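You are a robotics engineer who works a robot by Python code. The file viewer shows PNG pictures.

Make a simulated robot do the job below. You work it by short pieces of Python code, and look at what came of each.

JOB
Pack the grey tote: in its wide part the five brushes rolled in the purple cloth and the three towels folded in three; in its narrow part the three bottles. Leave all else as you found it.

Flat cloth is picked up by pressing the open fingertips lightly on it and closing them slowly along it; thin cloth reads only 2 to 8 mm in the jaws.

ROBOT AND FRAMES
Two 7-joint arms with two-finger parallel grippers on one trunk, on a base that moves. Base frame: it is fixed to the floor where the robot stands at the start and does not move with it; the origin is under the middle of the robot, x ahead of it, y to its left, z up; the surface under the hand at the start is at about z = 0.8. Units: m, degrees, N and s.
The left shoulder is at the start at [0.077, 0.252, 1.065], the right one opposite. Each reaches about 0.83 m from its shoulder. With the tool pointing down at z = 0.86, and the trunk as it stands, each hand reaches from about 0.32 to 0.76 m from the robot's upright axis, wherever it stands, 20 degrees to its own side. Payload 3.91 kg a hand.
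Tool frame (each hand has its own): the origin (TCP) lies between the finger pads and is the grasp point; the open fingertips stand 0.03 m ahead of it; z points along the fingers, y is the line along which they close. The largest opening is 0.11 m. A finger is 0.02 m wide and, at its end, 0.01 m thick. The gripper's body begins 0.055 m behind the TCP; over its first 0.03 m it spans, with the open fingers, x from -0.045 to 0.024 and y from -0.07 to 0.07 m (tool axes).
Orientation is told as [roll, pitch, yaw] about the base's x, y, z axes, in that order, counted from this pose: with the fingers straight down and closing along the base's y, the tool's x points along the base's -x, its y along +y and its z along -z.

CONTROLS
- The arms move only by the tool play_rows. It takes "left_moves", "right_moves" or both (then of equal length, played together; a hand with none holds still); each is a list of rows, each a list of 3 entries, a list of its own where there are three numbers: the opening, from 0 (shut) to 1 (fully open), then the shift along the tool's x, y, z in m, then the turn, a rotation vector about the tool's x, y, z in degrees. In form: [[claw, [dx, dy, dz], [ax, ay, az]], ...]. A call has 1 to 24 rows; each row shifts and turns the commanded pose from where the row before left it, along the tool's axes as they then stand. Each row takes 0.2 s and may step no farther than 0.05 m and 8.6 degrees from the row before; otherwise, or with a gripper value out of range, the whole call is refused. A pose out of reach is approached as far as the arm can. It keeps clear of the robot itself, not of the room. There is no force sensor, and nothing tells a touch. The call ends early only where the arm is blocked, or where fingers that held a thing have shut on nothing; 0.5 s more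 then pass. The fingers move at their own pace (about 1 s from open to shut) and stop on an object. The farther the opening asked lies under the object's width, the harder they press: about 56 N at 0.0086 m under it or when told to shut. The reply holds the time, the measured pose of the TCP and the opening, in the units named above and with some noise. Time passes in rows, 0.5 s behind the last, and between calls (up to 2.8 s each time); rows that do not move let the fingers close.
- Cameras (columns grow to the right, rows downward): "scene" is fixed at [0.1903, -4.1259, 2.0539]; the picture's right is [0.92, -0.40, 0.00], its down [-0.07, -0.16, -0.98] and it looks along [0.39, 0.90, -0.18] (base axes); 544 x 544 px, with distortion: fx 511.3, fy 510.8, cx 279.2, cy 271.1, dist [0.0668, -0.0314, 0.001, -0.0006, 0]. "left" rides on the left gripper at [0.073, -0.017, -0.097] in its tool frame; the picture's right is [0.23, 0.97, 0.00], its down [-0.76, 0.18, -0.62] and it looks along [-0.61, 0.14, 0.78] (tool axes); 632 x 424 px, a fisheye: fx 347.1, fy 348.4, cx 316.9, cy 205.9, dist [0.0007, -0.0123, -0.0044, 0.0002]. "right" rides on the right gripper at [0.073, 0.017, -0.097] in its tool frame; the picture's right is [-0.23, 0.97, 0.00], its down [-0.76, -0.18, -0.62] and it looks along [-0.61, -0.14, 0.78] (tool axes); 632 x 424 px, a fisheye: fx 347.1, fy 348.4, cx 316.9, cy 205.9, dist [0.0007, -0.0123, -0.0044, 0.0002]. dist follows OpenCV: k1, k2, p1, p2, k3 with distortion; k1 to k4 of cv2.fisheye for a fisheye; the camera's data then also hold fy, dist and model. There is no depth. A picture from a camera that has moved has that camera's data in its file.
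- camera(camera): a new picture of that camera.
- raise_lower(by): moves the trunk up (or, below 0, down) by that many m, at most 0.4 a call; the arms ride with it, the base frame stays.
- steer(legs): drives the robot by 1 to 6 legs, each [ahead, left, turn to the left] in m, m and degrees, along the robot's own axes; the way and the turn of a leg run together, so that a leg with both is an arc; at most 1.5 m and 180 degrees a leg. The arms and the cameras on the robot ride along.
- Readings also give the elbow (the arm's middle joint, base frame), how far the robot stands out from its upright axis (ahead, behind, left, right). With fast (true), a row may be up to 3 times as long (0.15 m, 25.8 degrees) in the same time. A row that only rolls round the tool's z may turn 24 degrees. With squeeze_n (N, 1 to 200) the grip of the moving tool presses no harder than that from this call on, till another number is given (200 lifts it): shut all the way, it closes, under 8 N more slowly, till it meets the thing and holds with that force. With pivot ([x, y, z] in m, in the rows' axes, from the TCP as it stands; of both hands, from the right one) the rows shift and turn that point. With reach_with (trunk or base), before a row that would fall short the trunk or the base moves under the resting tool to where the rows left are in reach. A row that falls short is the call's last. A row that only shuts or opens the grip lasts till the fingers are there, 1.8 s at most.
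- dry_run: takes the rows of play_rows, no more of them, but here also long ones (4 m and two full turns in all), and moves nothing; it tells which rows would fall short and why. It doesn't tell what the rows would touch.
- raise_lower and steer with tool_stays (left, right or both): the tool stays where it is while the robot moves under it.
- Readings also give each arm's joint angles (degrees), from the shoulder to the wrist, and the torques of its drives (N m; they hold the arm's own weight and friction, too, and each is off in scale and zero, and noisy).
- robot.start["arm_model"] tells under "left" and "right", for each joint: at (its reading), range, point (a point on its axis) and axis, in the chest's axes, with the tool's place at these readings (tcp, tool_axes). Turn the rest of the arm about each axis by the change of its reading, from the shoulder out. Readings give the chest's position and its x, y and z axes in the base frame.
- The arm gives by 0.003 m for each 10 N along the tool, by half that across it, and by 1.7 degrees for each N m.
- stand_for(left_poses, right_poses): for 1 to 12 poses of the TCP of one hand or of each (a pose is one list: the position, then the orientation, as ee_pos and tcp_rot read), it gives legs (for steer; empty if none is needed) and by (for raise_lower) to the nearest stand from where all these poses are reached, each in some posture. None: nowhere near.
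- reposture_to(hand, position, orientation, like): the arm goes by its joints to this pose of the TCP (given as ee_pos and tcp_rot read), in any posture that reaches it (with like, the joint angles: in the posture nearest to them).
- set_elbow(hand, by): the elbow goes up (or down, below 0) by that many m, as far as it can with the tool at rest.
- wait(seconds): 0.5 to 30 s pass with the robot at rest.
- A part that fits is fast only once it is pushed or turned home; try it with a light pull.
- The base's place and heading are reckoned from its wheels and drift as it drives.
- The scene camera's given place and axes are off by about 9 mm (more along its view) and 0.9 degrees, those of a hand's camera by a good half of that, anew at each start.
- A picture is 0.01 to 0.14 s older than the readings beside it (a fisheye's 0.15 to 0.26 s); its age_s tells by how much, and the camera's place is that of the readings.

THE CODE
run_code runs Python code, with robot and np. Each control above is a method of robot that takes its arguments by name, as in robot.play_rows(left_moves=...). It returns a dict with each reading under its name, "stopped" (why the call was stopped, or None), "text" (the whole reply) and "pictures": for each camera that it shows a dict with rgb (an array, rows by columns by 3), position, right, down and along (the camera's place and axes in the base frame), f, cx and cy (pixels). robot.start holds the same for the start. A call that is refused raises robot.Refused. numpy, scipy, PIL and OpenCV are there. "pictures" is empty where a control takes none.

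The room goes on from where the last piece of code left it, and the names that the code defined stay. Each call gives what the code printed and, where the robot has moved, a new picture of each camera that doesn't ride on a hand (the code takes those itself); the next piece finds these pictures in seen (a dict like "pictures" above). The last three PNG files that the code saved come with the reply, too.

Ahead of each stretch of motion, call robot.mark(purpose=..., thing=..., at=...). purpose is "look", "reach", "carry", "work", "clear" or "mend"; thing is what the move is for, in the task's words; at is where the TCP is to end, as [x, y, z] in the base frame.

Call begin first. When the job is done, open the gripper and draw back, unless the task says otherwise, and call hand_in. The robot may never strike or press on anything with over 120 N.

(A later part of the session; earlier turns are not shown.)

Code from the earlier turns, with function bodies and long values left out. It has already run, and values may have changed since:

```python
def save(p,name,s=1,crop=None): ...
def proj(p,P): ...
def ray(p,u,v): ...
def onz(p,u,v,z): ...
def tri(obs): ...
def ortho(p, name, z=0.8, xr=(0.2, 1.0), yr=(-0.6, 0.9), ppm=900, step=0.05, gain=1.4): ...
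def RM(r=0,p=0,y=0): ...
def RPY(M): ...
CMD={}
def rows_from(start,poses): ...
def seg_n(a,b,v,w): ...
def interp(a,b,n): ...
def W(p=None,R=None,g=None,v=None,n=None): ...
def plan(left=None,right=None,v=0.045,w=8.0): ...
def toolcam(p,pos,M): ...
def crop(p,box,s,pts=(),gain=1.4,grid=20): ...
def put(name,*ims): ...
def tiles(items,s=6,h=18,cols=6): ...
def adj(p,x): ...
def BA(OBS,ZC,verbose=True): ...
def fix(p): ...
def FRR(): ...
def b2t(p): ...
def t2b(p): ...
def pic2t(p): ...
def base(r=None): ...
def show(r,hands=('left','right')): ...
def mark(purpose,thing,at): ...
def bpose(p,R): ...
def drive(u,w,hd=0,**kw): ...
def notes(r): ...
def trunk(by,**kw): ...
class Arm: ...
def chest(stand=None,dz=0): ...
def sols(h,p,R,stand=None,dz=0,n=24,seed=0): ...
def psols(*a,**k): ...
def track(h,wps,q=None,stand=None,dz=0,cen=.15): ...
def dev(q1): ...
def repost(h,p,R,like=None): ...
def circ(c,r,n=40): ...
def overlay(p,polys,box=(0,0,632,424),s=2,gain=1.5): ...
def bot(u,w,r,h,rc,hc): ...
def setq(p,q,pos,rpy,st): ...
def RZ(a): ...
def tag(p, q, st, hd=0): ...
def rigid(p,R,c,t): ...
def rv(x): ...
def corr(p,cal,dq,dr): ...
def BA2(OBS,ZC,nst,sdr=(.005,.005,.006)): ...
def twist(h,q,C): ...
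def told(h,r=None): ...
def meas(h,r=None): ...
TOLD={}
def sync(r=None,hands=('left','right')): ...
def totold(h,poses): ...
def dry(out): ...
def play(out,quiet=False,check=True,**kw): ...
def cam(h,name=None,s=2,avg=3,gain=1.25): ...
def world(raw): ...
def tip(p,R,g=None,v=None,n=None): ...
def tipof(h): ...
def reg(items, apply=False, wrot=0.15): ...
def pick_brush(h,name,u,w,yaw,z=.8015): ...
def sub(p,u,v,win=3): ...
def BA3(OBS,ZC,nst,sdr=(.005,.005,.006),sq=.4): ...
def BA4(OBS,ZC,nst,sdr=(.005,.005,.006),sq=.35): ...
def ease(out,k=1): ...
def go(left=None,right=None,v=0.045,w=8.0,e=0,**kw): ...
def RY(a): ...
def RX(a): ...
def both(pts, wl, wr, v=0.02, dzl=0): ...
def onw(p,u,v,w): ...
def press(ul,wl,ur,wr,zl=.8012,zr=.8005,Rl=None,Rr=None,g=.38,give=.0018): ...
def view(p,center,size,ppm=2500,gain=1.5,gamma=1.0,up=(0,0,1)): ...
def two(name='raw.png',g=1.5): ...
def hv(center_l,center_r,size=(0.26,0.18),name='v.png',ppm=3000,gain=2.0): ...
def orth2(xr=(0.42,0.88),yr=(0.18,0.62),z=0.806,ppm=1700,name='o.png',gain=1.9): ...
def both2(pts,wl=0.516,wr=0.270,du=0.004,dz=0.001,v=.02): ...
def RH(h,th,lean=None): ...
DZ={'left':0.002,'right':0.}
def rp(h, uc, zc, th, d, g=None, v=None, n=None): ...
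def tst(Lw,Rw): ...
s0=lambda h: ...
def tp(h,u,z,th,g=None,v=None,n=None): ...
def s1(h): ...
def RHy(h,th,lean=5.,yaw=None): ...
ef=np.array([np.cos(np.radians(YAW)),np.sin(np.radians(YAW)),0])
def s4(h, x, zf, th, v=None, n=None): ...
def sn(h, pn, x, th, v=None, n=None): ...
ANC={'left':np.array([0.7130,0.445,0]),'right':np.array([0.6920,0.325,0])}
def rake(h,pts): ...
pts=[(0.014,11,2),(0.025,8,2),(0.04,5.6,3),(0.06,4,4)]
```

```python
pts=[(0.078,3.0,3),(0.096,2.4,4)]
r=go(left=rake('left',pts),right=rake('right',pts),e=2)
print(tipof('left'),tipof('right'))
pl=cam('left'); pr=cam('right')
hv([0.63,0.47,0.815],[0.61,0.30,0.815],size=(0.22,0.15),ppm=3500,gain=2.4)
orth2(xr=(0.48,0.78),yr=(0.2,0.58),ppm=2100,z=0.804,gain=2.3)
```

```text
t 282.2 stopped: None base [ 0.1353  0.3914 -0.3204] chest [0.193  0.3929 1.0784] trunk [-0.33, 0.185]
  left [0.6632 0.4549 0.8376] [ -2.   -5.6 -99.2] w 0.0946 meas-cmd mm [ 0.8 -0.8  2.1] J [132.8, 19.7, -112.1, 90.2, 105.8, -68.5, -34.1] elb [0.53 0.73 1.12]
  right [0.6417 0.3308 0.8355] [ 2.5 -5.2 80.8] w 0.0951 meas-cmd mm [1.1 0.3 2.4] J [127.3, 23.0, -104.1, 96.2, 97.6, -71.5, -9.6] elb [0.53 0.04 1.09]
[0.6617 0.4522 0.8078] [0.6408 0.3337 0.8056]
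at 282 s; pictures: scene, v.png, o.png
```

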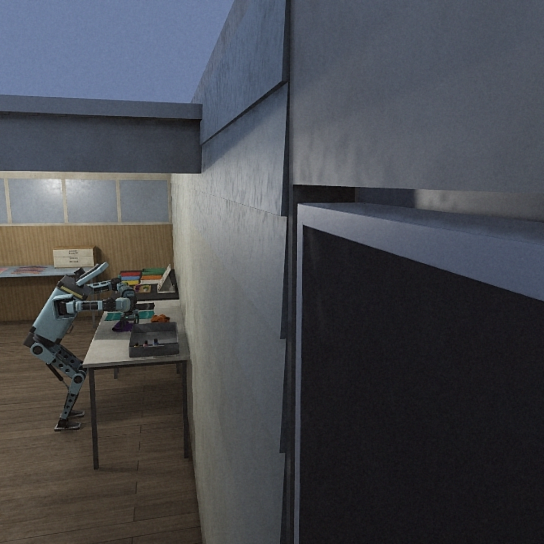

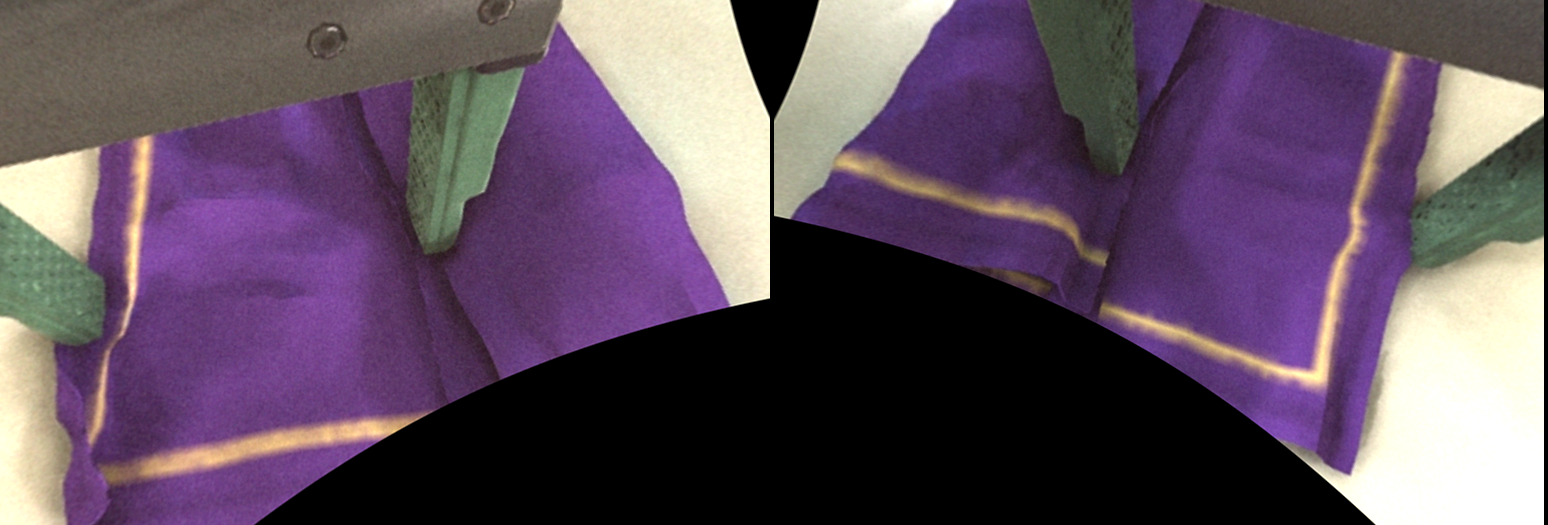

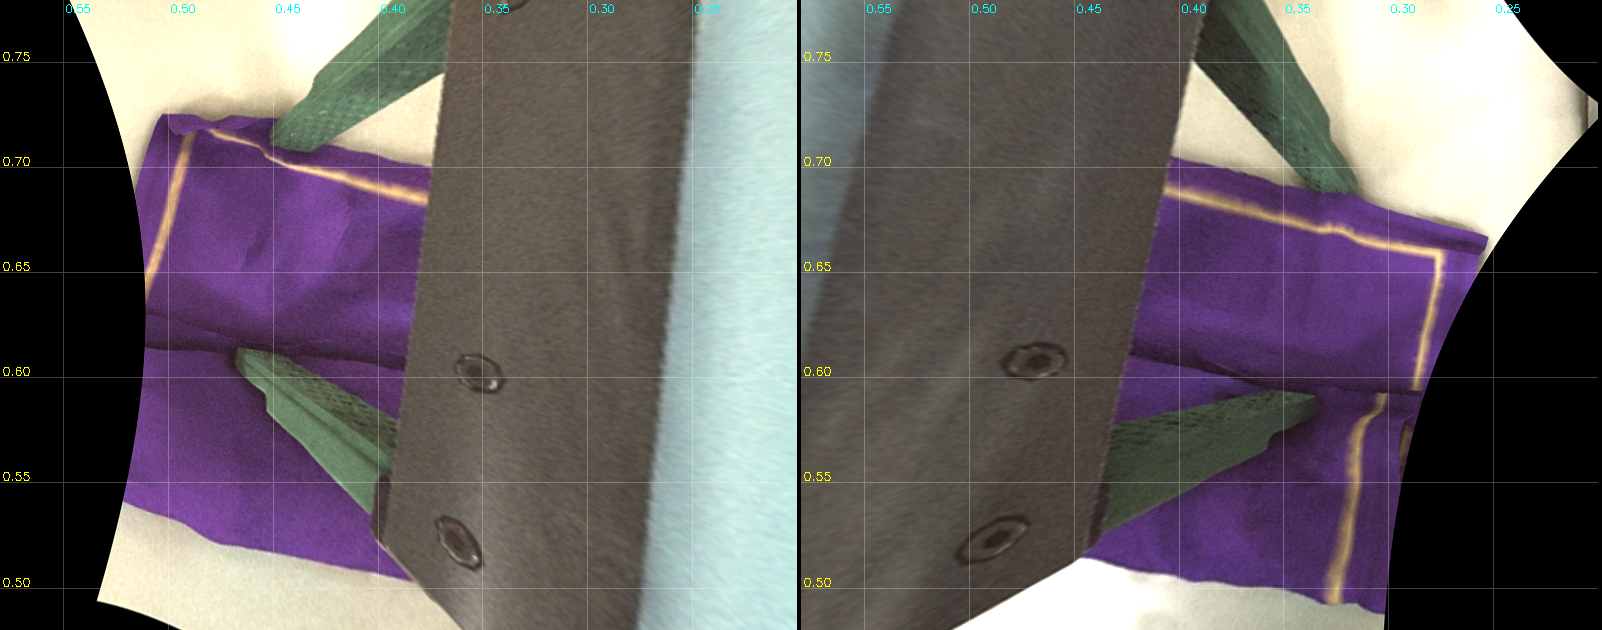

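```python
mark('reach','purple cloth',[0.663,0.292,0.833])
YAW=-11.;ef=np.array([np.cos(np.radians(YAW)),np.sin(np.radians(YAW)),0])
RL=RHy('left',0,0.);RR=RHy('right',0,0.)
def s4o(h,x,zf,th,n):
    a=np.radians(th);k=x/2+0.005;e9=np.array([np.cos(np.radians(-9)),np.sin(np.radians(-9)),0])
    p=ANC[h]-k*np.cos(a)*e9;p[2]=zf+k*np.sin(a)
    return tip(p,RHy(h,th,5.,-9.),x/0.11,None,n)
r=go(left=[s4o('left',0.084,0.8058,2.6,2),s4o('left',0.07,0.822,2.6,2),tip([0.708,0.483,0.832],RL,0.036/0.11,v=.015)],
     right=[s4o('right',0.084,0.8034,2.6,2),s4o('right',0.07,0.820,2.6,2),tip([0.664,0.292,0.830],RR,0.036/0.11,v=.015)],e=2)
pl=cam('left'); pr=cam('right')
hv([0.65,0.48,0.815],[0.61,0.30,0.815],size=(0.24,0.16),ppm=3200,gain=2.4)
orth2(xr=(0.48,0.78),yr=(0.2,0.58),ppm=2100,z=0.804,gain=2.3)
```

```text
t 284.7 stopped: None base [ 0.1354  0.3915 -0.3204] chest [0.1941 0.3931 1.0775] trunk [-0.33, 0.185]
  left [0.7085 0.4826 0.8607] [  -0.4   -0.  -101. ] w 0.0356 meas-cmd mm [ 0.5 -0.4 -1.3] J [135.1, 18.1, -113.0, 81.5, 106.2, -74.1, -42.4] elb [0.53 0.72 1.13]
  right [0.6644 0.292  0.8601] [-0.1 -0.1 79. ] w 0.0357 meas-cmd mm [0.4 0.  0.1] J [131.5, 25.0, -105.4, 94.5, 98.4, -76.8, -11.5] elb [0.52 0.03 1.11]
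at 285 s; pictures: scene, v.png, o.png
```

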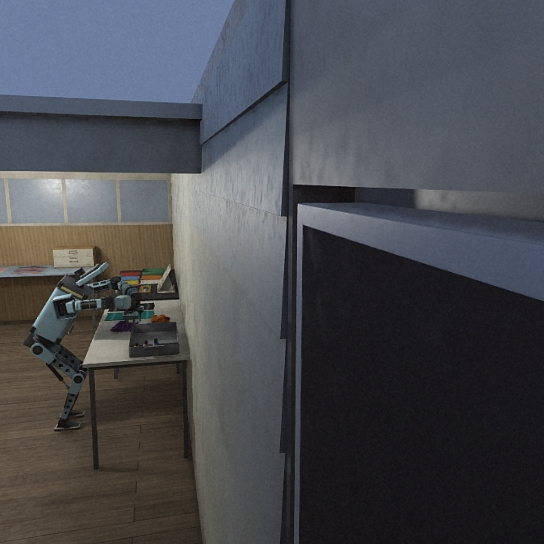

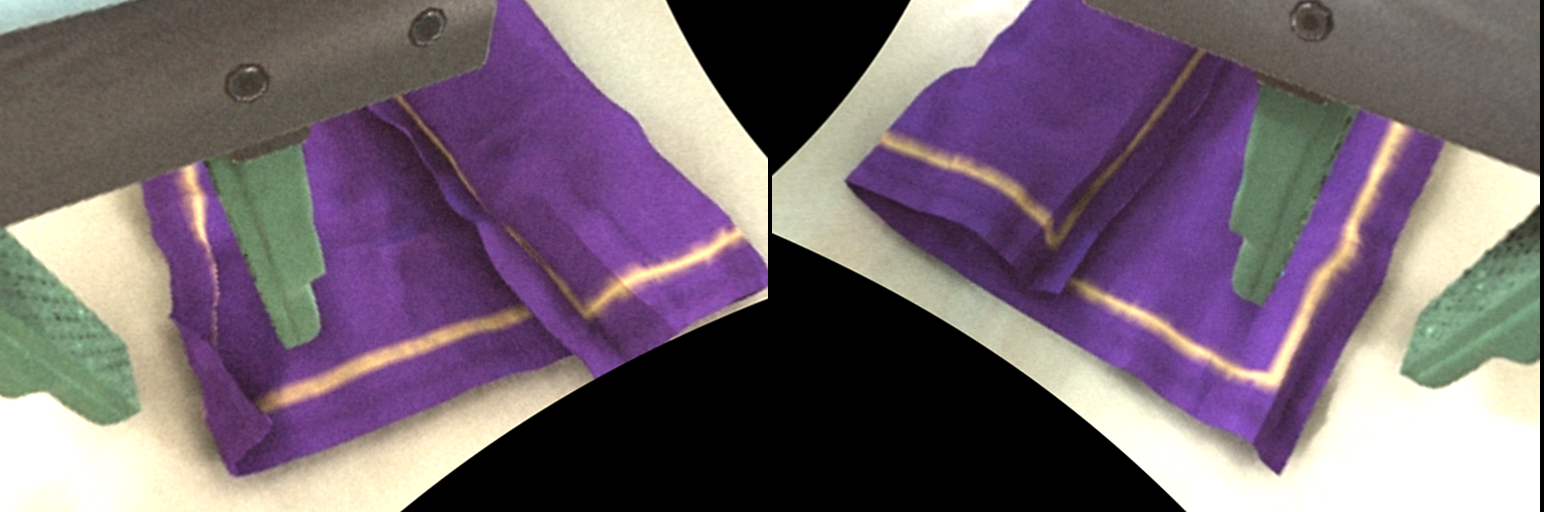

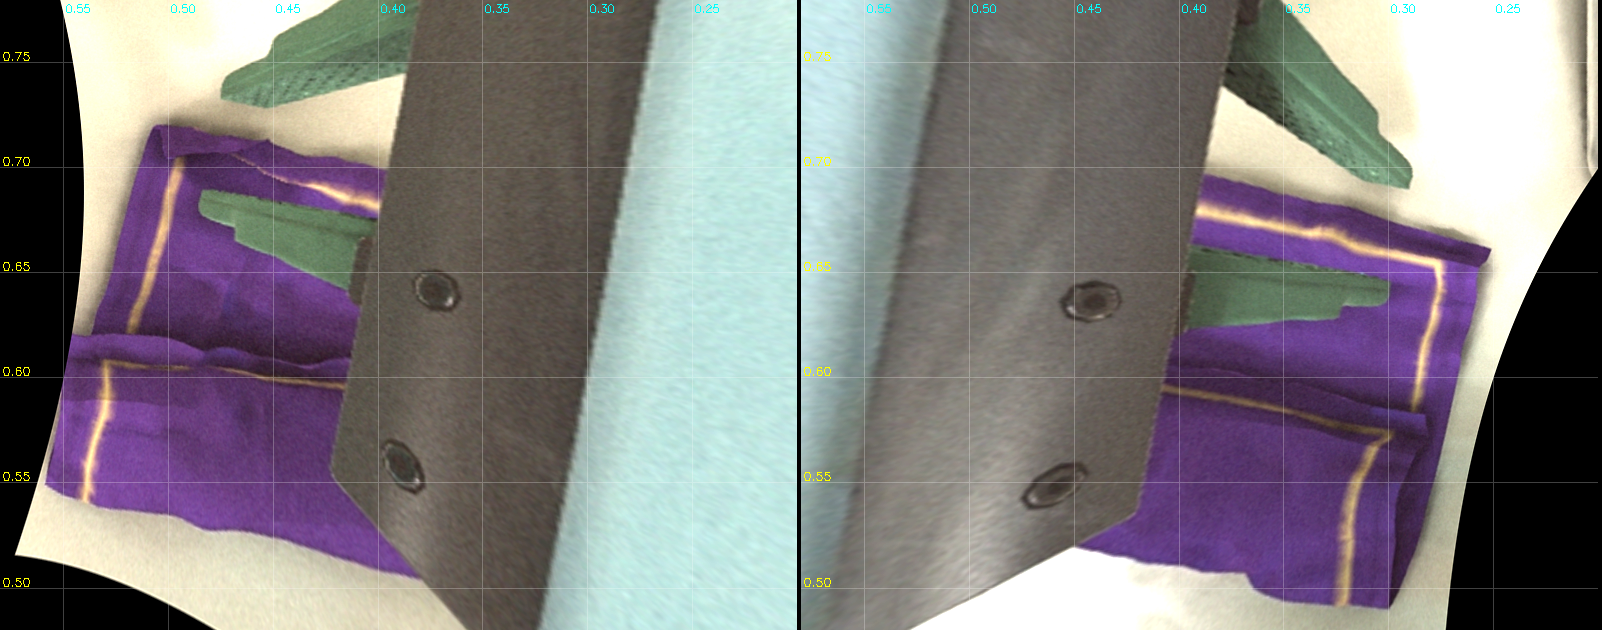

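```python
z=press(0.697,0.484,0.658,0.292,zl=0.8032,zr=0.8010,Rl=RL,Rr=RR,g=0.036/0.11)
PLc=np.array([0.697,0.484,0])-0.015*ef;PRc=np.array([0.658,0.292,0])-0.015*ef
mark('work','purple cloth',[0.643,0.295,0.832])
r=go(left=[tip([PLc[0],PLc[1],z['left']],RL,0,n=8),W(n=1)],right=[tip([PRc[0],PRc[1],z['right']],RR,0,n=8),W(n=1)],squeeze_n=25)
pl=cam('left'); pr=cam('right')
hv([0.65,0.49,0.815],[0.61,0.29,0.815],size=(0.22,0.14),ppm=3500,gain=2.4)
```

```text
t 285.7 stopped: None base [ 0.1353  0.3914 -0.3204] chest [0.193  0.393  1.0777] trunk [-0.33, 0.185]
  left [0.6971 0.4837 0.8351] [  -0.3   -0.  -100.9] w 0.0354 meas-cmd mm [ 0.1 -0.3  1.9] J [133.2, 18.9, -114.1, 84.3, 103.8, -71.5, -40.0] elb [0.53 0.73 1.12]
  right [0.6585 0.2919 0.8327] [-0.1 -0.1 78.9] w 0.0357 meas-cmd mm [ 0.5 -0.1  1.7] J [129.9, 24.7, -107.9, 95.3, 96.5, -73.5, -10.3] elb [0.52 0.03 1.1 ]
contact [0.6969 0.4837 0.8051] [0.6585 0.292  0.8027] {'left': np.float64(0.8032674687777837), 'right': np.float64(0.8009214695902102)}
t 287.6 stopped: None base [ 0.1354  0.3914 -0.3204] chest [0.1934 0.3929 1.0775] trunk [-0.33, 0.185]
  left [0.6824 0.486  0.8353] [   0.2   -0.3 -100.9] w 0.0021 meas-cmd mm [ 0.1 -0.9  2.1] J [133.9, 20.8, -114.2, 89.1, 102.4, -70.4, -36.9] elb [0.53 0.74 1.12]
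  right [0.6446 0.2952 0.8325] [-0.2 -0.3 79. ] w 0.002 meas-cmd mm [1.3 0.3 1.6] J [130.1, 25.3, -107.8, 98.7, 95.6, -73.3, -7.4] elb [0.52 0.02 1.1 ]
at 288 s; pictures: scene, v.png
```

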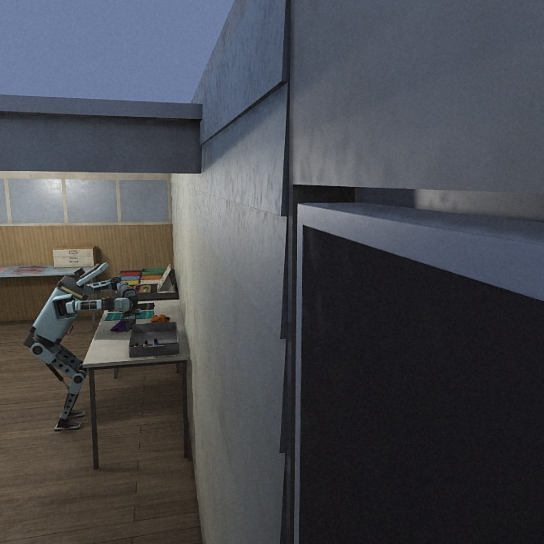

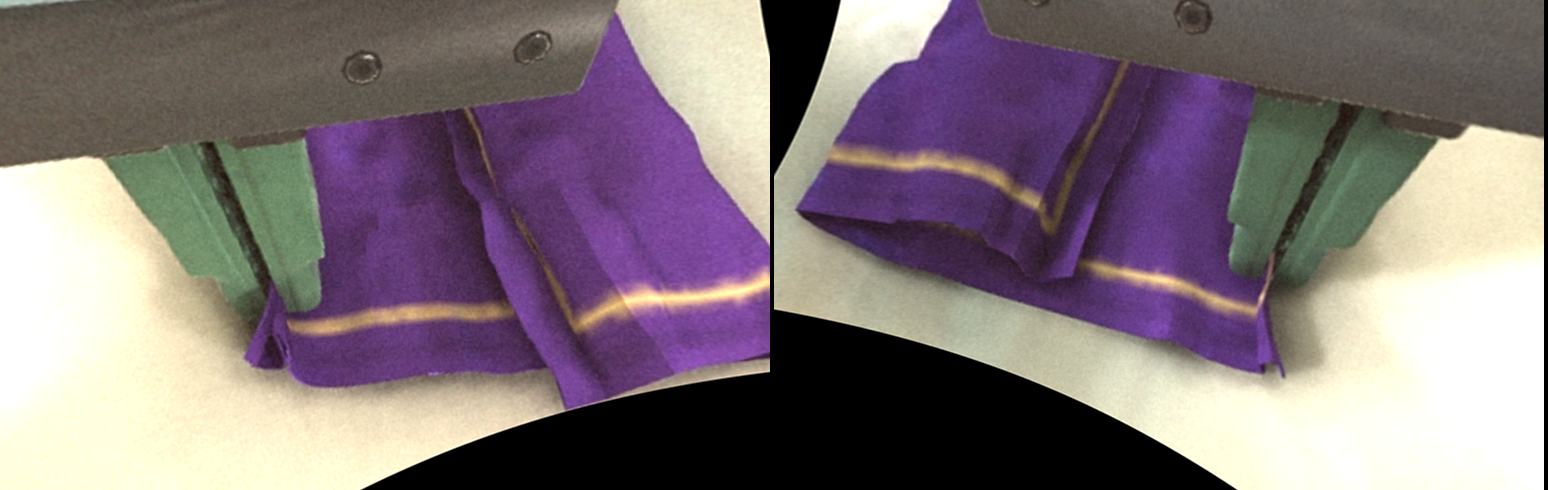

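```python
YAW=-10.;ef=np.array([np.cos(np.radians(YAW)),np.sin(np.radians(YAW)),0])
FB={'left':np.array([0.598,0.502,0]),'right':np.array([0.567,0.308,0])}
def fp(h,s,z,th,g=None,v=None,n=None):
    p=FB[h]+s*ef;p[2]=z+DZ[h];return tip(p,RHy(h,th,0.),g,v,n)
arc=[(0.074,0.818,0),(0.062,0.840,0),(0.038,0.859,-4),(0.005,0.866,-10),(-0.026,0.855,-16),(-0.044,0.836,-20)]
mark('work','purple cloth',[0.515,0.316,0.864])
r=go(left=[fp('left',s*1.1,0.802+(z_-0.802)*(1.08 if i<5 else 1),th,v=.016) for i,(s,z_,th) in enumerate(arc)],right=[fp('right',s,z_,th,v=.016) for s,z_,th in arc],e=2)
pl=cam('left'); pr=cam('right')
hv([0.57,0.51,0.82],[0.54,0.30,0.82],size=(0.2,0.14),ppm=3800,gain=2.4)
orth2(xr=(0.42,0.70),yr=(0.22,0.60),ppm=2100,z=0.815,gain=2.3)
```

```text
t 291.4 stopped: None base [ 0.1354  0.3915 -0.3204] chest [0.1939 0.393  1.0773] trunk [-0.33, 0.185]
  left [0.5401 0.5124 0.865 ] [  19.8   -0.3 -100.1] w 0.0021 meas-cmd mm [-0.2  0.2 -1.2] J [146.3, 33.3, -119.7, 136.9, 71.5, -65.5, 7.0] elb [0.48 0.81 1.17]
  right [0.5134 0.3176 0.8639] [-19.8   0.   80. ] w 0.0021 meas-cmd mm [-0.1  0.2 -0.3] J [139.6, 20.4, -110.2, 134.0, 75.6, -78.3, 34.9] elb [0.52 0.05 1.15]
at 291 s; pictures: scene, v.png, o.png
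```

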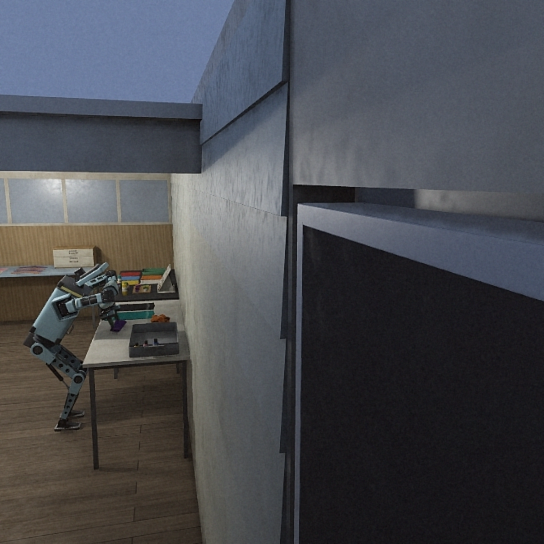

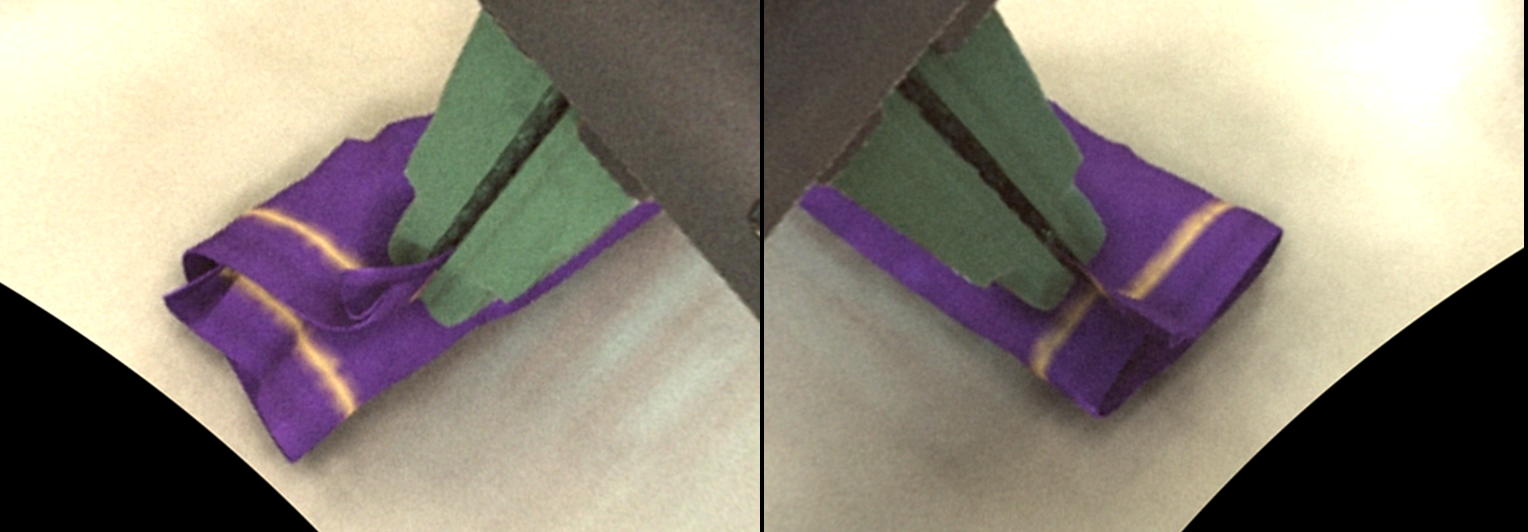

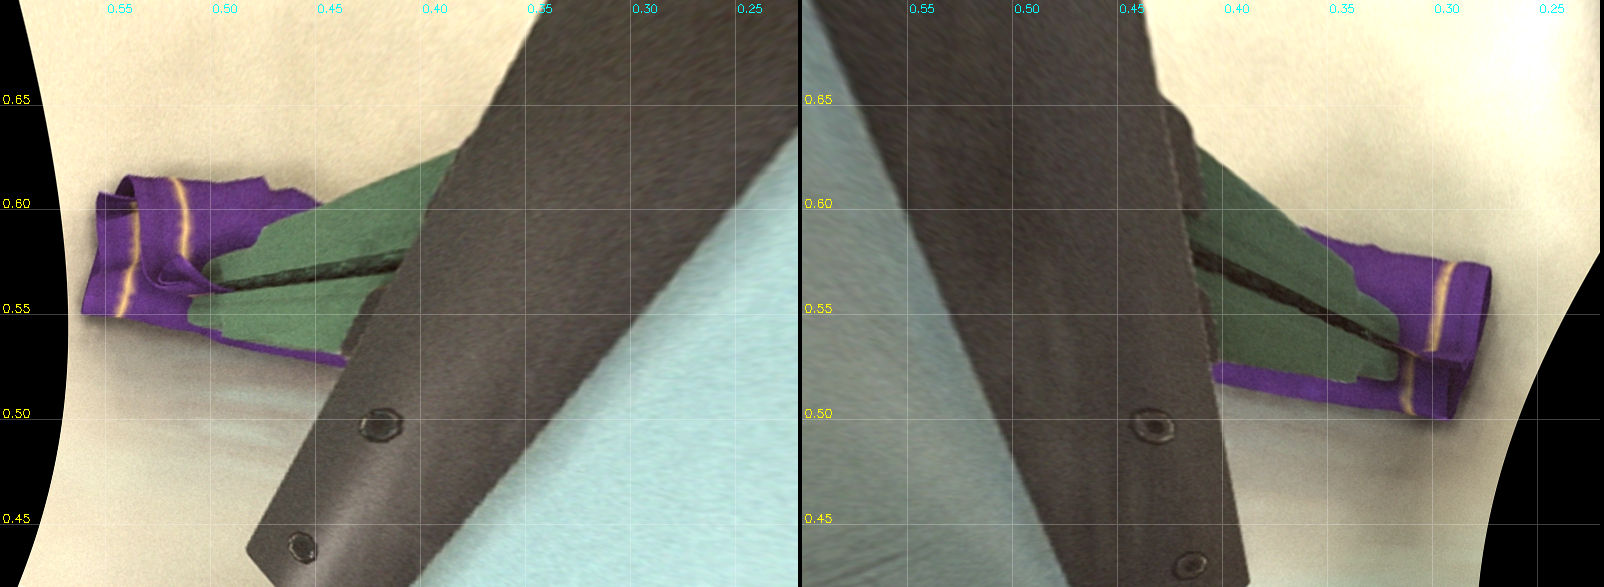

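```python
mark('work','purple cloth',[0.47,0.325,0.845])
def wipe(h):
    o=0.003 if h=='left' else 0
    s0=-0.058 if h=='left' else -0.056
    return [fp(h,s0,0.830,-18,v=.007),fp(h,-0.066+o,0.828,-15,0.018/0.11,n=2),fp(h,-0.084+o,0.822,-11,v=.009),fp(h,-0.094+o,0.812,-8,v=.008),fp(h,-0.106+o,0.818,-6,v=.012),fp(h,-0.108+o,0.845,-3,v=.025)]
r=go(left=wipe('left')+[tip([0.565,0.535,0.875],RHy('left',0,8.),0.8)],right=wipe('right')+[tip([0.53,0.285,0.875],RHy('right',0,8.),0.8)],squeeze_n=200,e=2)
pl=cam('left'); pr=cam('right')
hv([0.57,0.50,0.82],[0.54,0.32,0.82],size=(0.2,0.18),ppm=3800,gain=2.4)
orth2(xr=(0.42,0.70),yr=(0.22,0.60),ppm=2100,z=0.815,gain=2.3)
```

```text
t 294.8 stopped: None base [ 0.1353  0.3915 -0.3204] chest [0.1938 0.3931 1.0776] trunk [-0.33, 0.185]
  left [0.5659 0.5397 0.9027] [  -0.1   -8.3 -100.1] w 0.0876 meas-cmd mm [ 0.2  0.6 -2. ] J [145.7, 41.9, -113.4, 120.8, 106.1, -68.0, -27.4] elb [0.46 0.85 1.16]
  right [0.5299 0.2813 0.9049] [ 0.2 -8.2 79.8] w 0.0876 meas-cmd mm [0.6 0.4 0.2] J [137.6, 39.1, -101.5, 127.7, 98.2, -72.1, 7.0] elb [ 0.48 -0.05  1.14]
at 295 s; pictures: scene, v.png, o.png
```

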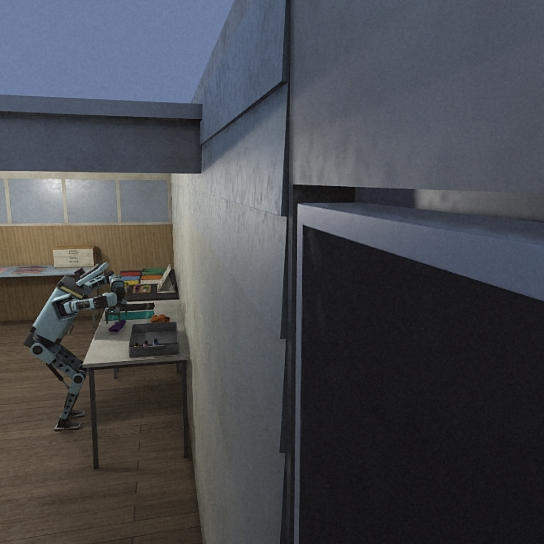

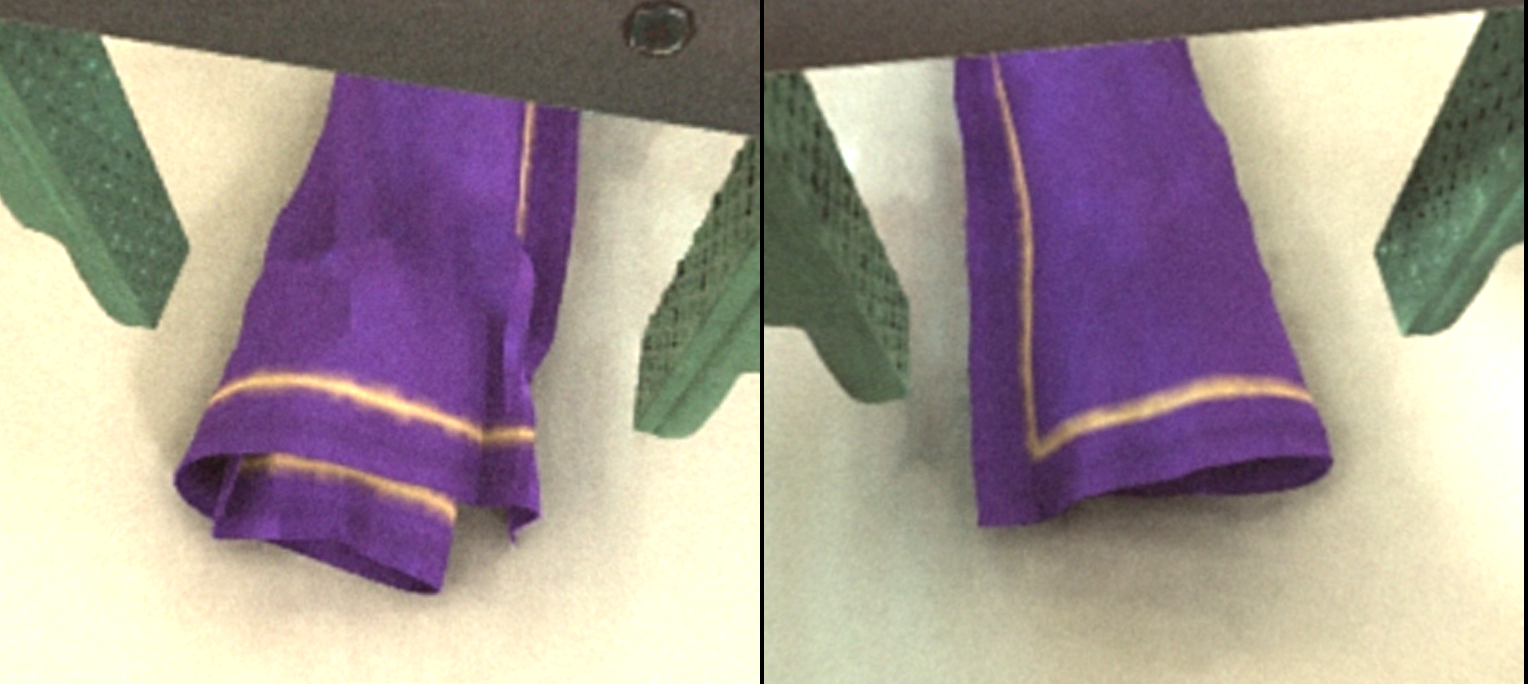

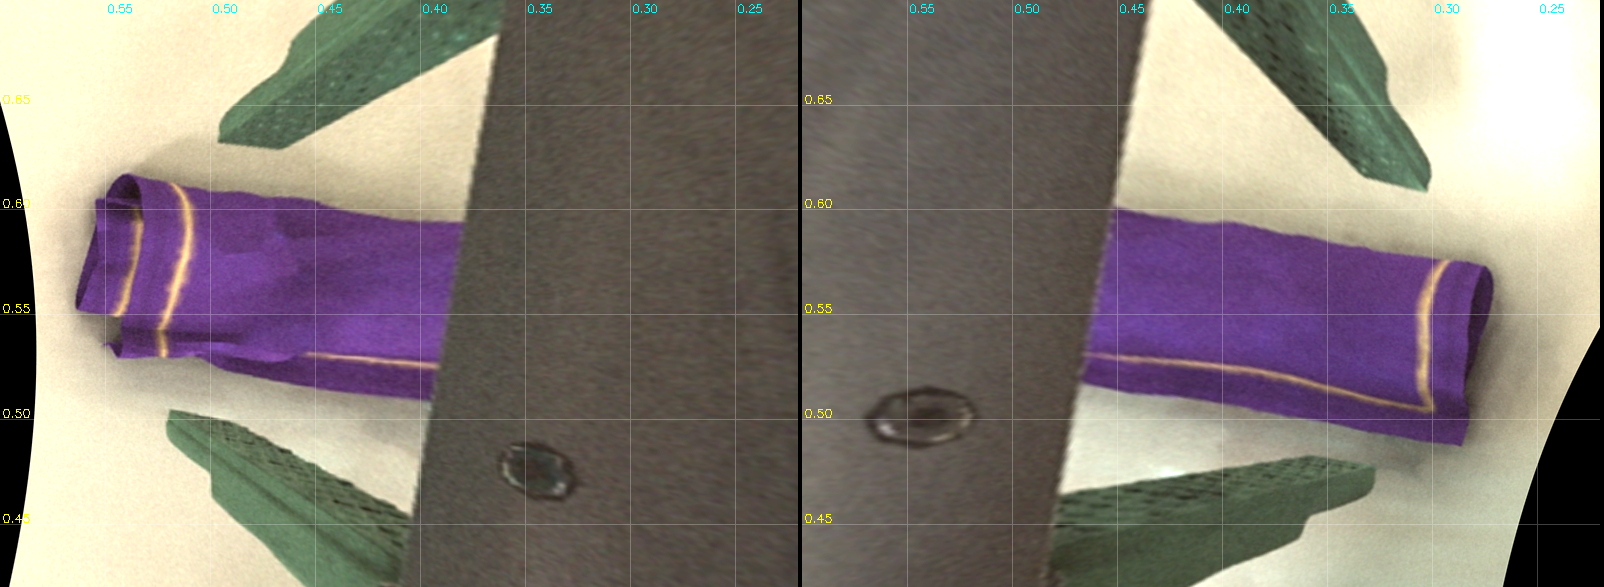

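```python
RL=RHy('left',0,0.);RR=RHy('right',0,0.)
mark('reach','brushes rolled in the purple cloth',[0.541,0.293,0.835])
r=go(left=[tip([0.579,0.523,0.838],RL,0.044/0.11,v=.02),tip([0.579,0.523,0.818],RL,v=.012),tip([0.579,0.523,0.8055],RL,v=.006)],
     right=[tip([0.540,0.293,0.836],RR,0.044/0.11,v=.02),tip([0.540,0.293,0.816],RR,v=.012),tip([0.540,0.293,0.8032],RR,v=.006)])
print(tipof('left'),tipof('right'))
pl=cam('left'); pr=cam('right')
hv([0.578,0.52,0.815],[0.54,0.30,0.815],size=(0.17,0.12),ppm=4500,gain=2.4)
```

```text
t 297.0 stopped: None base [ 0.1354  0.3914 -0.3204] chest [0.1936 0.393  1.0768] trunk [-0.33, 0.185]
  left [0.5789 0.5228 0.8357] [   0.    -0.3 -100. ] w 0.0441 meas-cmd mm [-0.1 -0.2  0.2] J [140.4, 31.6, -118.9, 116.4, 96.6, -66.3, -20.4] elb [0.5  0.8  1.15]
  right [0.5395 0.294  0.8342] [ 0.1 -0.  79.9] w 0.0441 meas-cmd mm [-0.5  1.   1. ] J [132.2, 29.7, -108.6, 121.3, 91.1, -72.7, 10.1] elb [ 0.51 -0.    1.11]
[0.5789 0.5227 0.8057] [0.5394 0.294  0.8042]
at 297 s; pictures: scene, v.png
```

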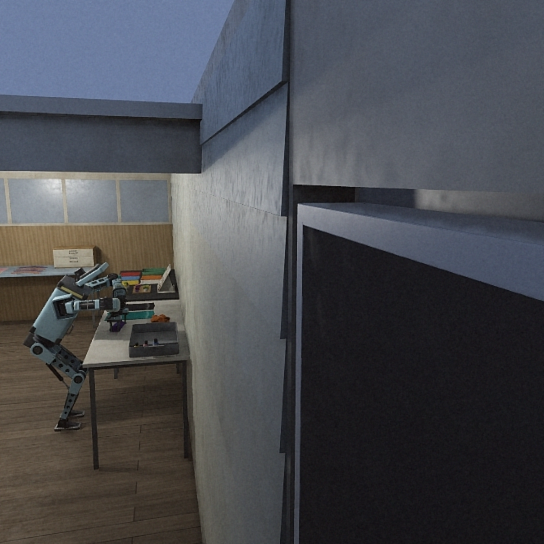

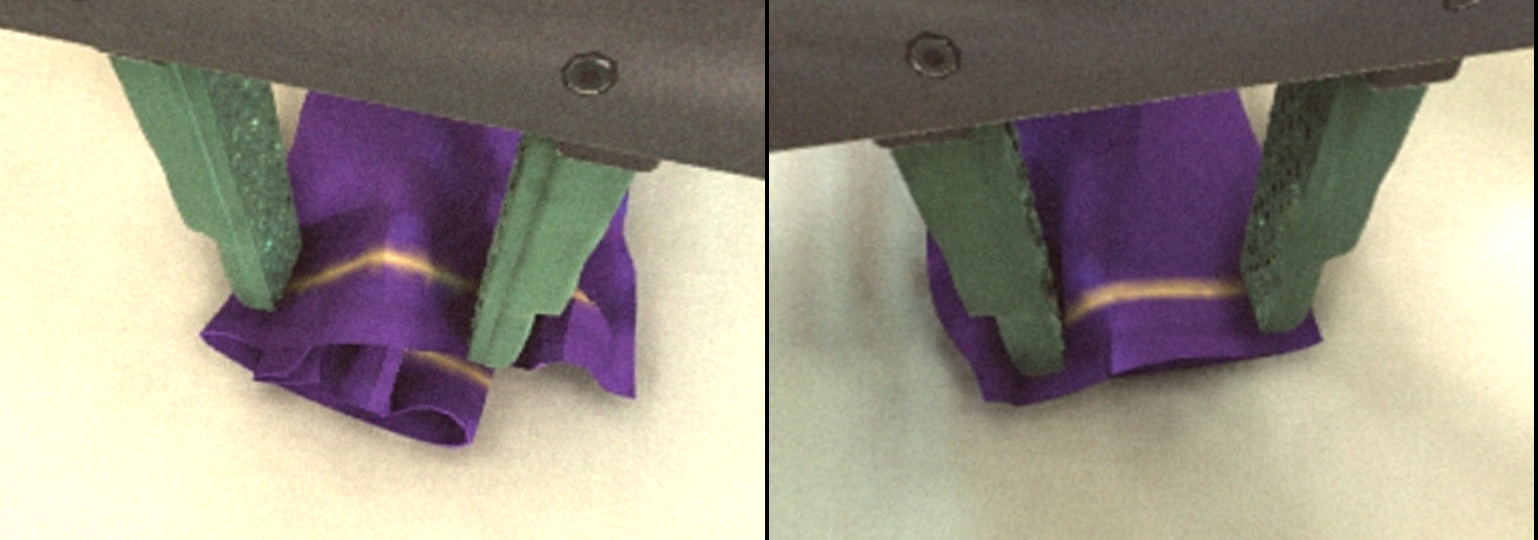

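```python
mark('carry','brushes rolled in the purple cloth',[0.54,0.293,0.87])
r=go(left=[tip([0.579,0.523,0.8038],RL,n=1),tip([0.579,0.523,0.8038],RL,0,n=9),W(n=1)],
     right=[tip([0.540,0.293,0.8022],RR,n=1),tip([0.540,0.293,0.8022],RR,0,n=9),W(n=1)],squeeze_n=40)
pl=cam('left'); pr=cam('right')
hv([0.578,0.52,0.815],[0.54,0.30,0.815],size=(0.17,0.12),ppm=4500,gain=2.4,name='a.png')
if r['left_width']>0.001 and r['right_width']>0.001:
    r=go(left=[tip([0.579,0.523,0.838],RL,v=.008)],right=[tip([0.540,0.293,0.836],RR,v=.008)],e=2)
    pl=cam('left'); pr=cam('right')
    hv([0.578,0.50,0.83],[0.54,0.31,0.83],size=(0.17,0.14),ppm=4500,gain=2.4)
    ps=cam('scene',avg=6);put('s.png',view(ps,[0.56,0.40,0.84],(0.35,0.25),2400,2.0))
```

```text
NOTE ['stopped in row 8 (right hand): the held thing left the tool; the commanded pose is now the measured one']
t 300.2 stopped: stopped in row 8 (right hand): the held thing left the tool; the commanded pose is now the measured one base [ 0.1354  0.3915 -0.3204] chest [0.1937 0.3928 1.0765] trunk [-0.329, 0.185]
  left [0.5793 0.5217 0.8364] [   0.1   -0.7 -100. ] w 0.0092 meas-cmd mm [ 0.3 -1.3  2.6] J [140.2, 31.9, -118.6, 116.4, 96.6, -66.2, -20.6] elb [0.5  0.8  1.14]
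  right [0.5403 0.294  0.8342] [-0.3 -0.6 80.3] w 0.0101 meas-cmd mm [0.3 1.  2. ] J [132.1, 30.1, -108.4, 121.7, 90.5, -72.4, 9.8] elb [ 0.51 -0.    1.11]
Traceback (most recent call last):
  File "code111", line 3, in <module>
    r=go(left=[tip([0.579,0.523,0.8038],RL,n=1),tip([0.579,0.523,0.8038],RL,0,n=9),W(n=1)],
  File "code40", line 45, in go
    return play(o,**kw)
  File "code19", line 44, in play
    show(r,tuple(out)); sync(r,tuple(out)); raise RuntimeError('STOPPED %s'%r['stopped'])
                                            ^^^^^^^^^^^^^^^^^^^^^^^^^^^^^^^^^^^^^^^^^^^^^
RuntimeError: STOPPED stopped in row 8 (right hand): the held thing left the tool; the commanded pose is now the measured one
at 300 s; pictures: scene
```

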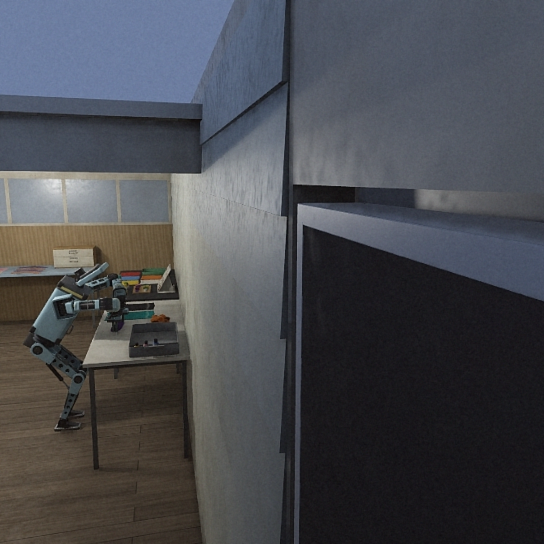

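```python
for h in ('left','right'): CMD[h][2]=0;TOLD[h][2]=0
r=go(left=[W(g=0,n=1)],right=[W(g=0,n=1)],squeeze_n=40)
pl=cam('left'); pr=cam('right')
hv([0.578,0.52,0.815],[0.54,0.30,0.815],size=(0.17,0.12),ppm=4500,gain=2.4,name='a.png')
```

```text
t 301.4 stopped: None base [ 0.1354  0.3915 -0.3204] chest [0.1935 0.3928 1.0766] trunk [-0.329, 0.185]
  left [0.5792 0.5213 0.8376] [   0.2   -1.1 -100.2] w 0.0039 meas-cmd mm [-0.1 -0.4  1.2] J [140.2, 32.1, -118.4, 116.5, 96.6, -66.0, -20.8] elb [0.5  0.8  1.15]
  right [0.5403 0.2945 0.8341] [-0.4 -0.6 80.3] w 0.0034 meas-cmd mm [ 0.   0.5 -0.1] J [132.0, 30.0, -108.3, 121.6, 90.4, -72.4, 9.9] elb [ 0.51 -0.    1.11]
at 301 s; pictures: scene, a.png
```

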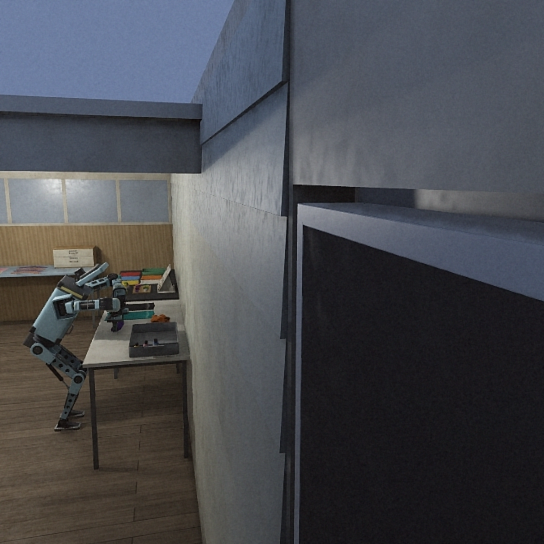

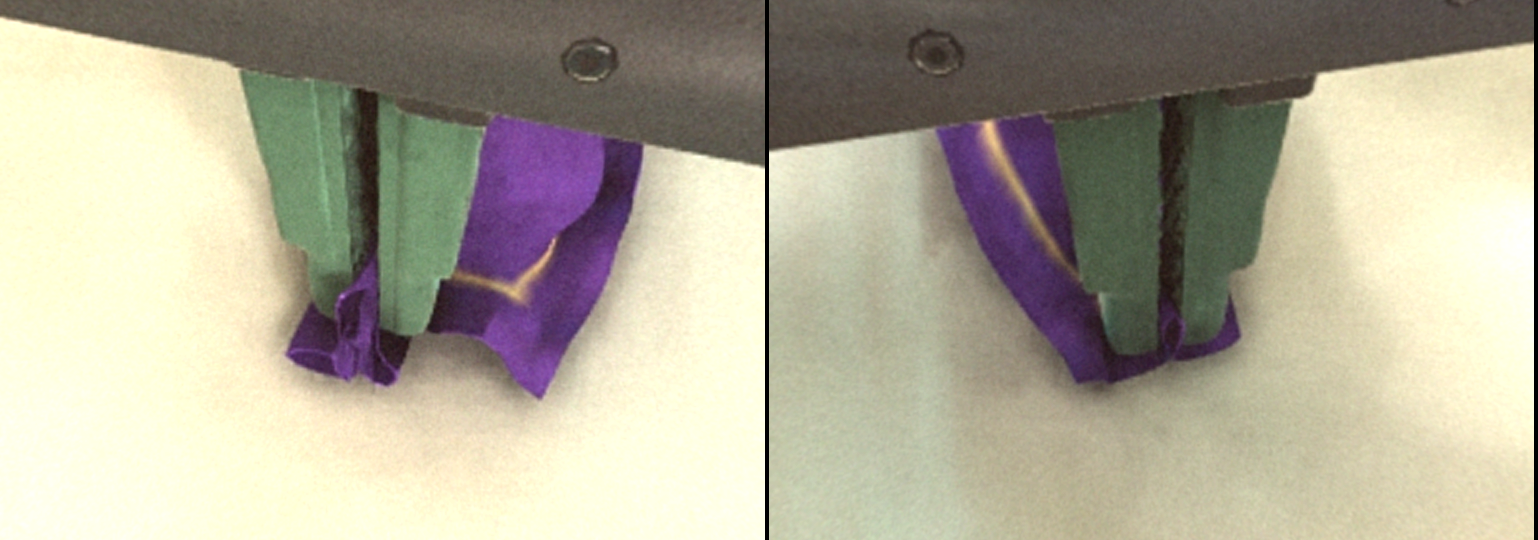

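```python
r=go(left=[tip([0.579,0.523,0.846],RL,v=.008)],right=[tip([0.540,0.293,0.844],RR,v=.008)],e=2)
pl=cam('left'); pr=cam('right')
hv([0.578,0.50,0.83],[0.54,0.31,0.83],size=(0.17,0.14),ppm=4500,gain=2.4)
ps=cam('scene',avg=6);put('s.png',view(ps,[0.56,0.40,0.84],(0.35,0.25),2400,2.0))
```

```text
t 303.1 stopped: None base [ 0.1354  0.3915 -0.3204] chest [0.194  0.3929 1.0765] trunk [-0.329, 0.185]
  left [0.5795 0.5235 0.8751] [  -0.2   -0.1 -100.3] w 0.0036 meas-cmd mm [ 0.5  0.5 -0.9] J [143.6, 33.0, -115.3, 116.7, 101.3, -70.8, -22.4] elb [0.49 0.8  1.16]
  right [0.5404 0.2936 0.8737] [ 0.1  0.3 80.1] w 0.0032 meas-cmd mm [ 0.4  0.6 -0.3] J [135.5, 30.6, -104.6, 121.7, 96.5, -76.5, 8.8] elb [ 0.51 -0.    1.13]
at 303 s; pictures: scene, v.png, s.png
```

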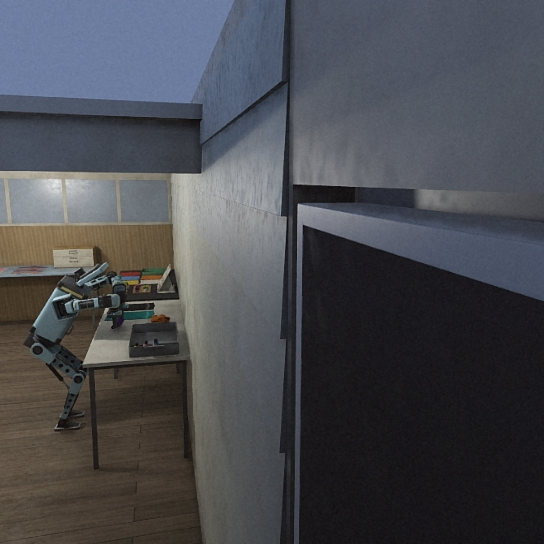

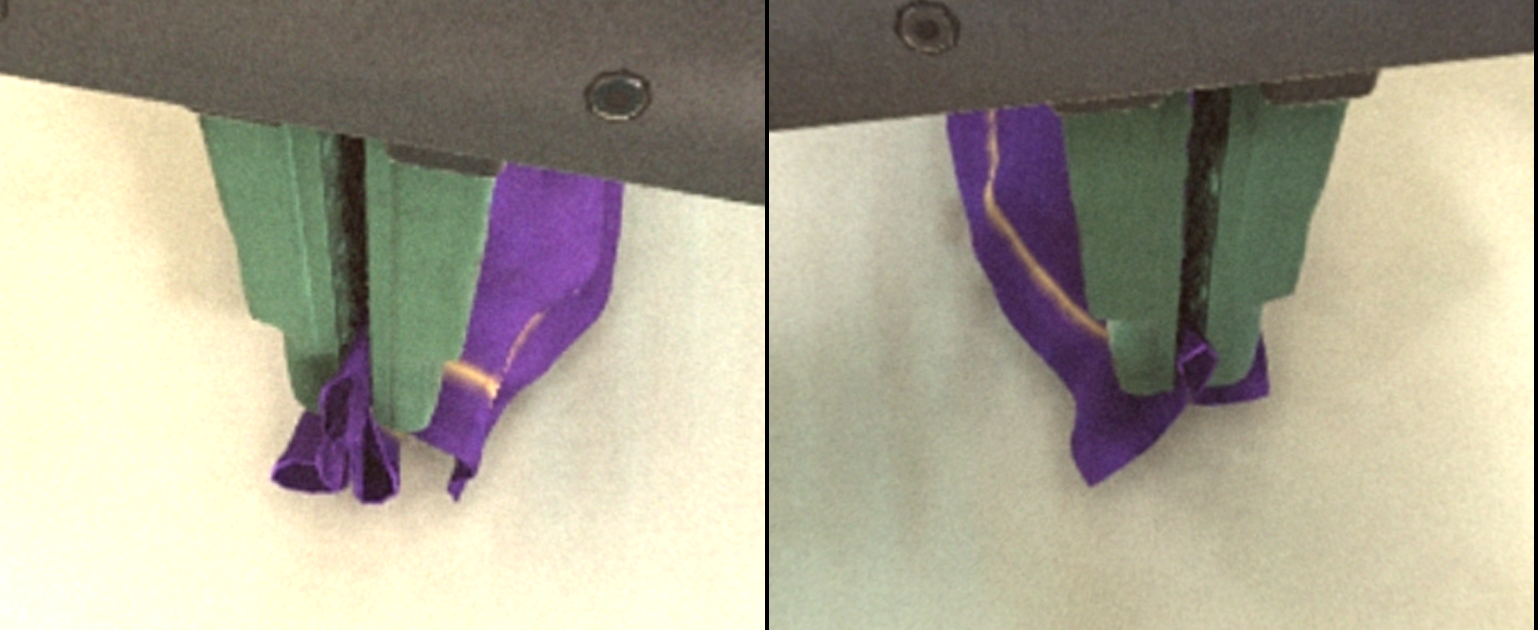

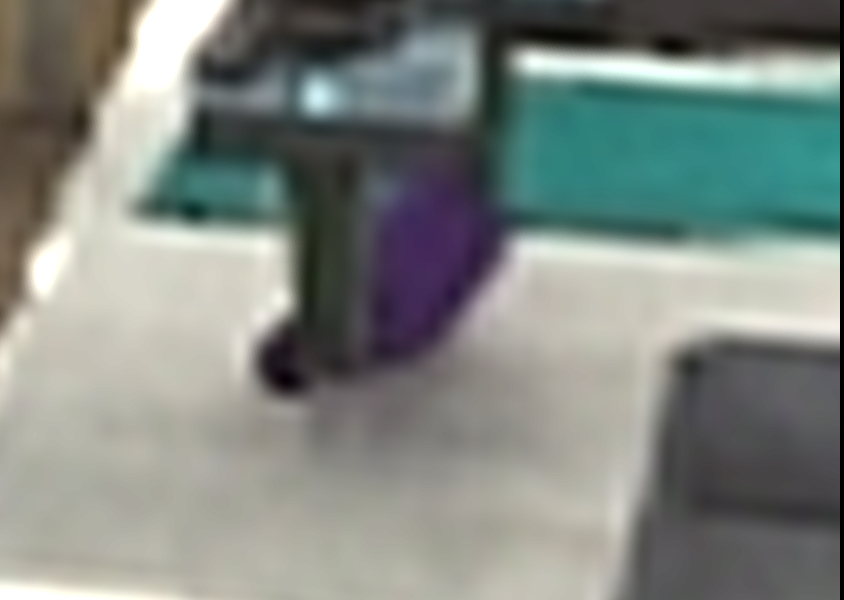

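```python
mark('carry','brushes rolled in the purple cloth',[0.77,-0.117,0.845])
def rollpose(uc,wc,z,yaw=0.,th=0.,v=None,n=None,g=None,half=0.1167):
    ax=np.array([-np.sin(np.radians(yaw)),np.cos(np.radians(yaw)),0]);c=np.array([uc,wc,z])
    return tip(c+half*ax+[0,0,0.002],RHy('left',th,0.,yaw),g,v,n),tip(c-half*ax,RHy('right',th,0.,yaw),g,v,n)
def rollgo(ps,**kw): return go(left=[p[0] for p in ps],right=[p[1] for p in ps],**kw)
r=rollgo([rollpose(0.575,0.40,0.885,-8.5,v=.02),rollpose(0.63,0.365,0.925,-5,v=.028),rollpose(0.74,0.292,0.937,0,v=.028)],e=1)
r=drive(0.16,0.10,0)
pl=cam('left'); pr=cam('right')
print(tipof('left'),tipof('right'))
put('o.png',ortho(pl,None,0.88,(0.60,1.08),(-0.1,0.32),1700,0.05,1.6),ortho(pr,None,0.88,(0.60,1.08),(-0.42,0.0),1700,0.05,1.6))
two(g=1.5)
```

```text
t 306.3 stopped: None base [ 0.1353  0.3915 -0.3204] chest [0.1943 0.393  1.0759] trunk [-0.329, 0.185]
  left [0.7411 0.4086 0.9674] [ -0.3   0.1 -90.3] w 0.0036 meas-cmd mm [ 1.1 -0.1 -1.6] J [141.1, 3.0, -107.8, 58.6, 115.1, -86.7, -38.4] elb [0.53 0.63 1.17]
  right [0.7403 0.1757 0.9665] [ 0.1  0.2 90. ] w 0.0032 meas-cmd mm [ 0.3  0.4 -0.5] J [138.6, 32.2, -100.9, 76.7, 104.5, -90.2, -46.8] elb [ 0.5  -0.01  1.14]
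t 326.4 stopped: None base [0.1616 0.0972 0.2796] chest [0.2213 0.0943 1.0759] trunk [-0.328, 0.186]
  left [0.7678 0.1126 0.9676] [ -0.2   0.1 -90. ] w 0.0036 meas-cmd mm [0. 0. 0.] J [141.1, 3.1, -107.8, 58.7, 115.1, -86.6, -38.3] elb [0.56 0.34 1.16]
  right [ 0.7686 -0.1203  0.9665] [ 0.1  0.2 90.2] w 0.0032 meas-cmd mm [0. 0. 0.] J [138.6, 32.1, -100.9, 76.7, 104.5, -90.2, -46.7] elb [ 0.53 -0.31  1.14]
[0.7677 0.1126 0.9376] [ 0.7686 -0.1204  0.9365]
at 326 s; pictures: scene, o.png, raw.png
```

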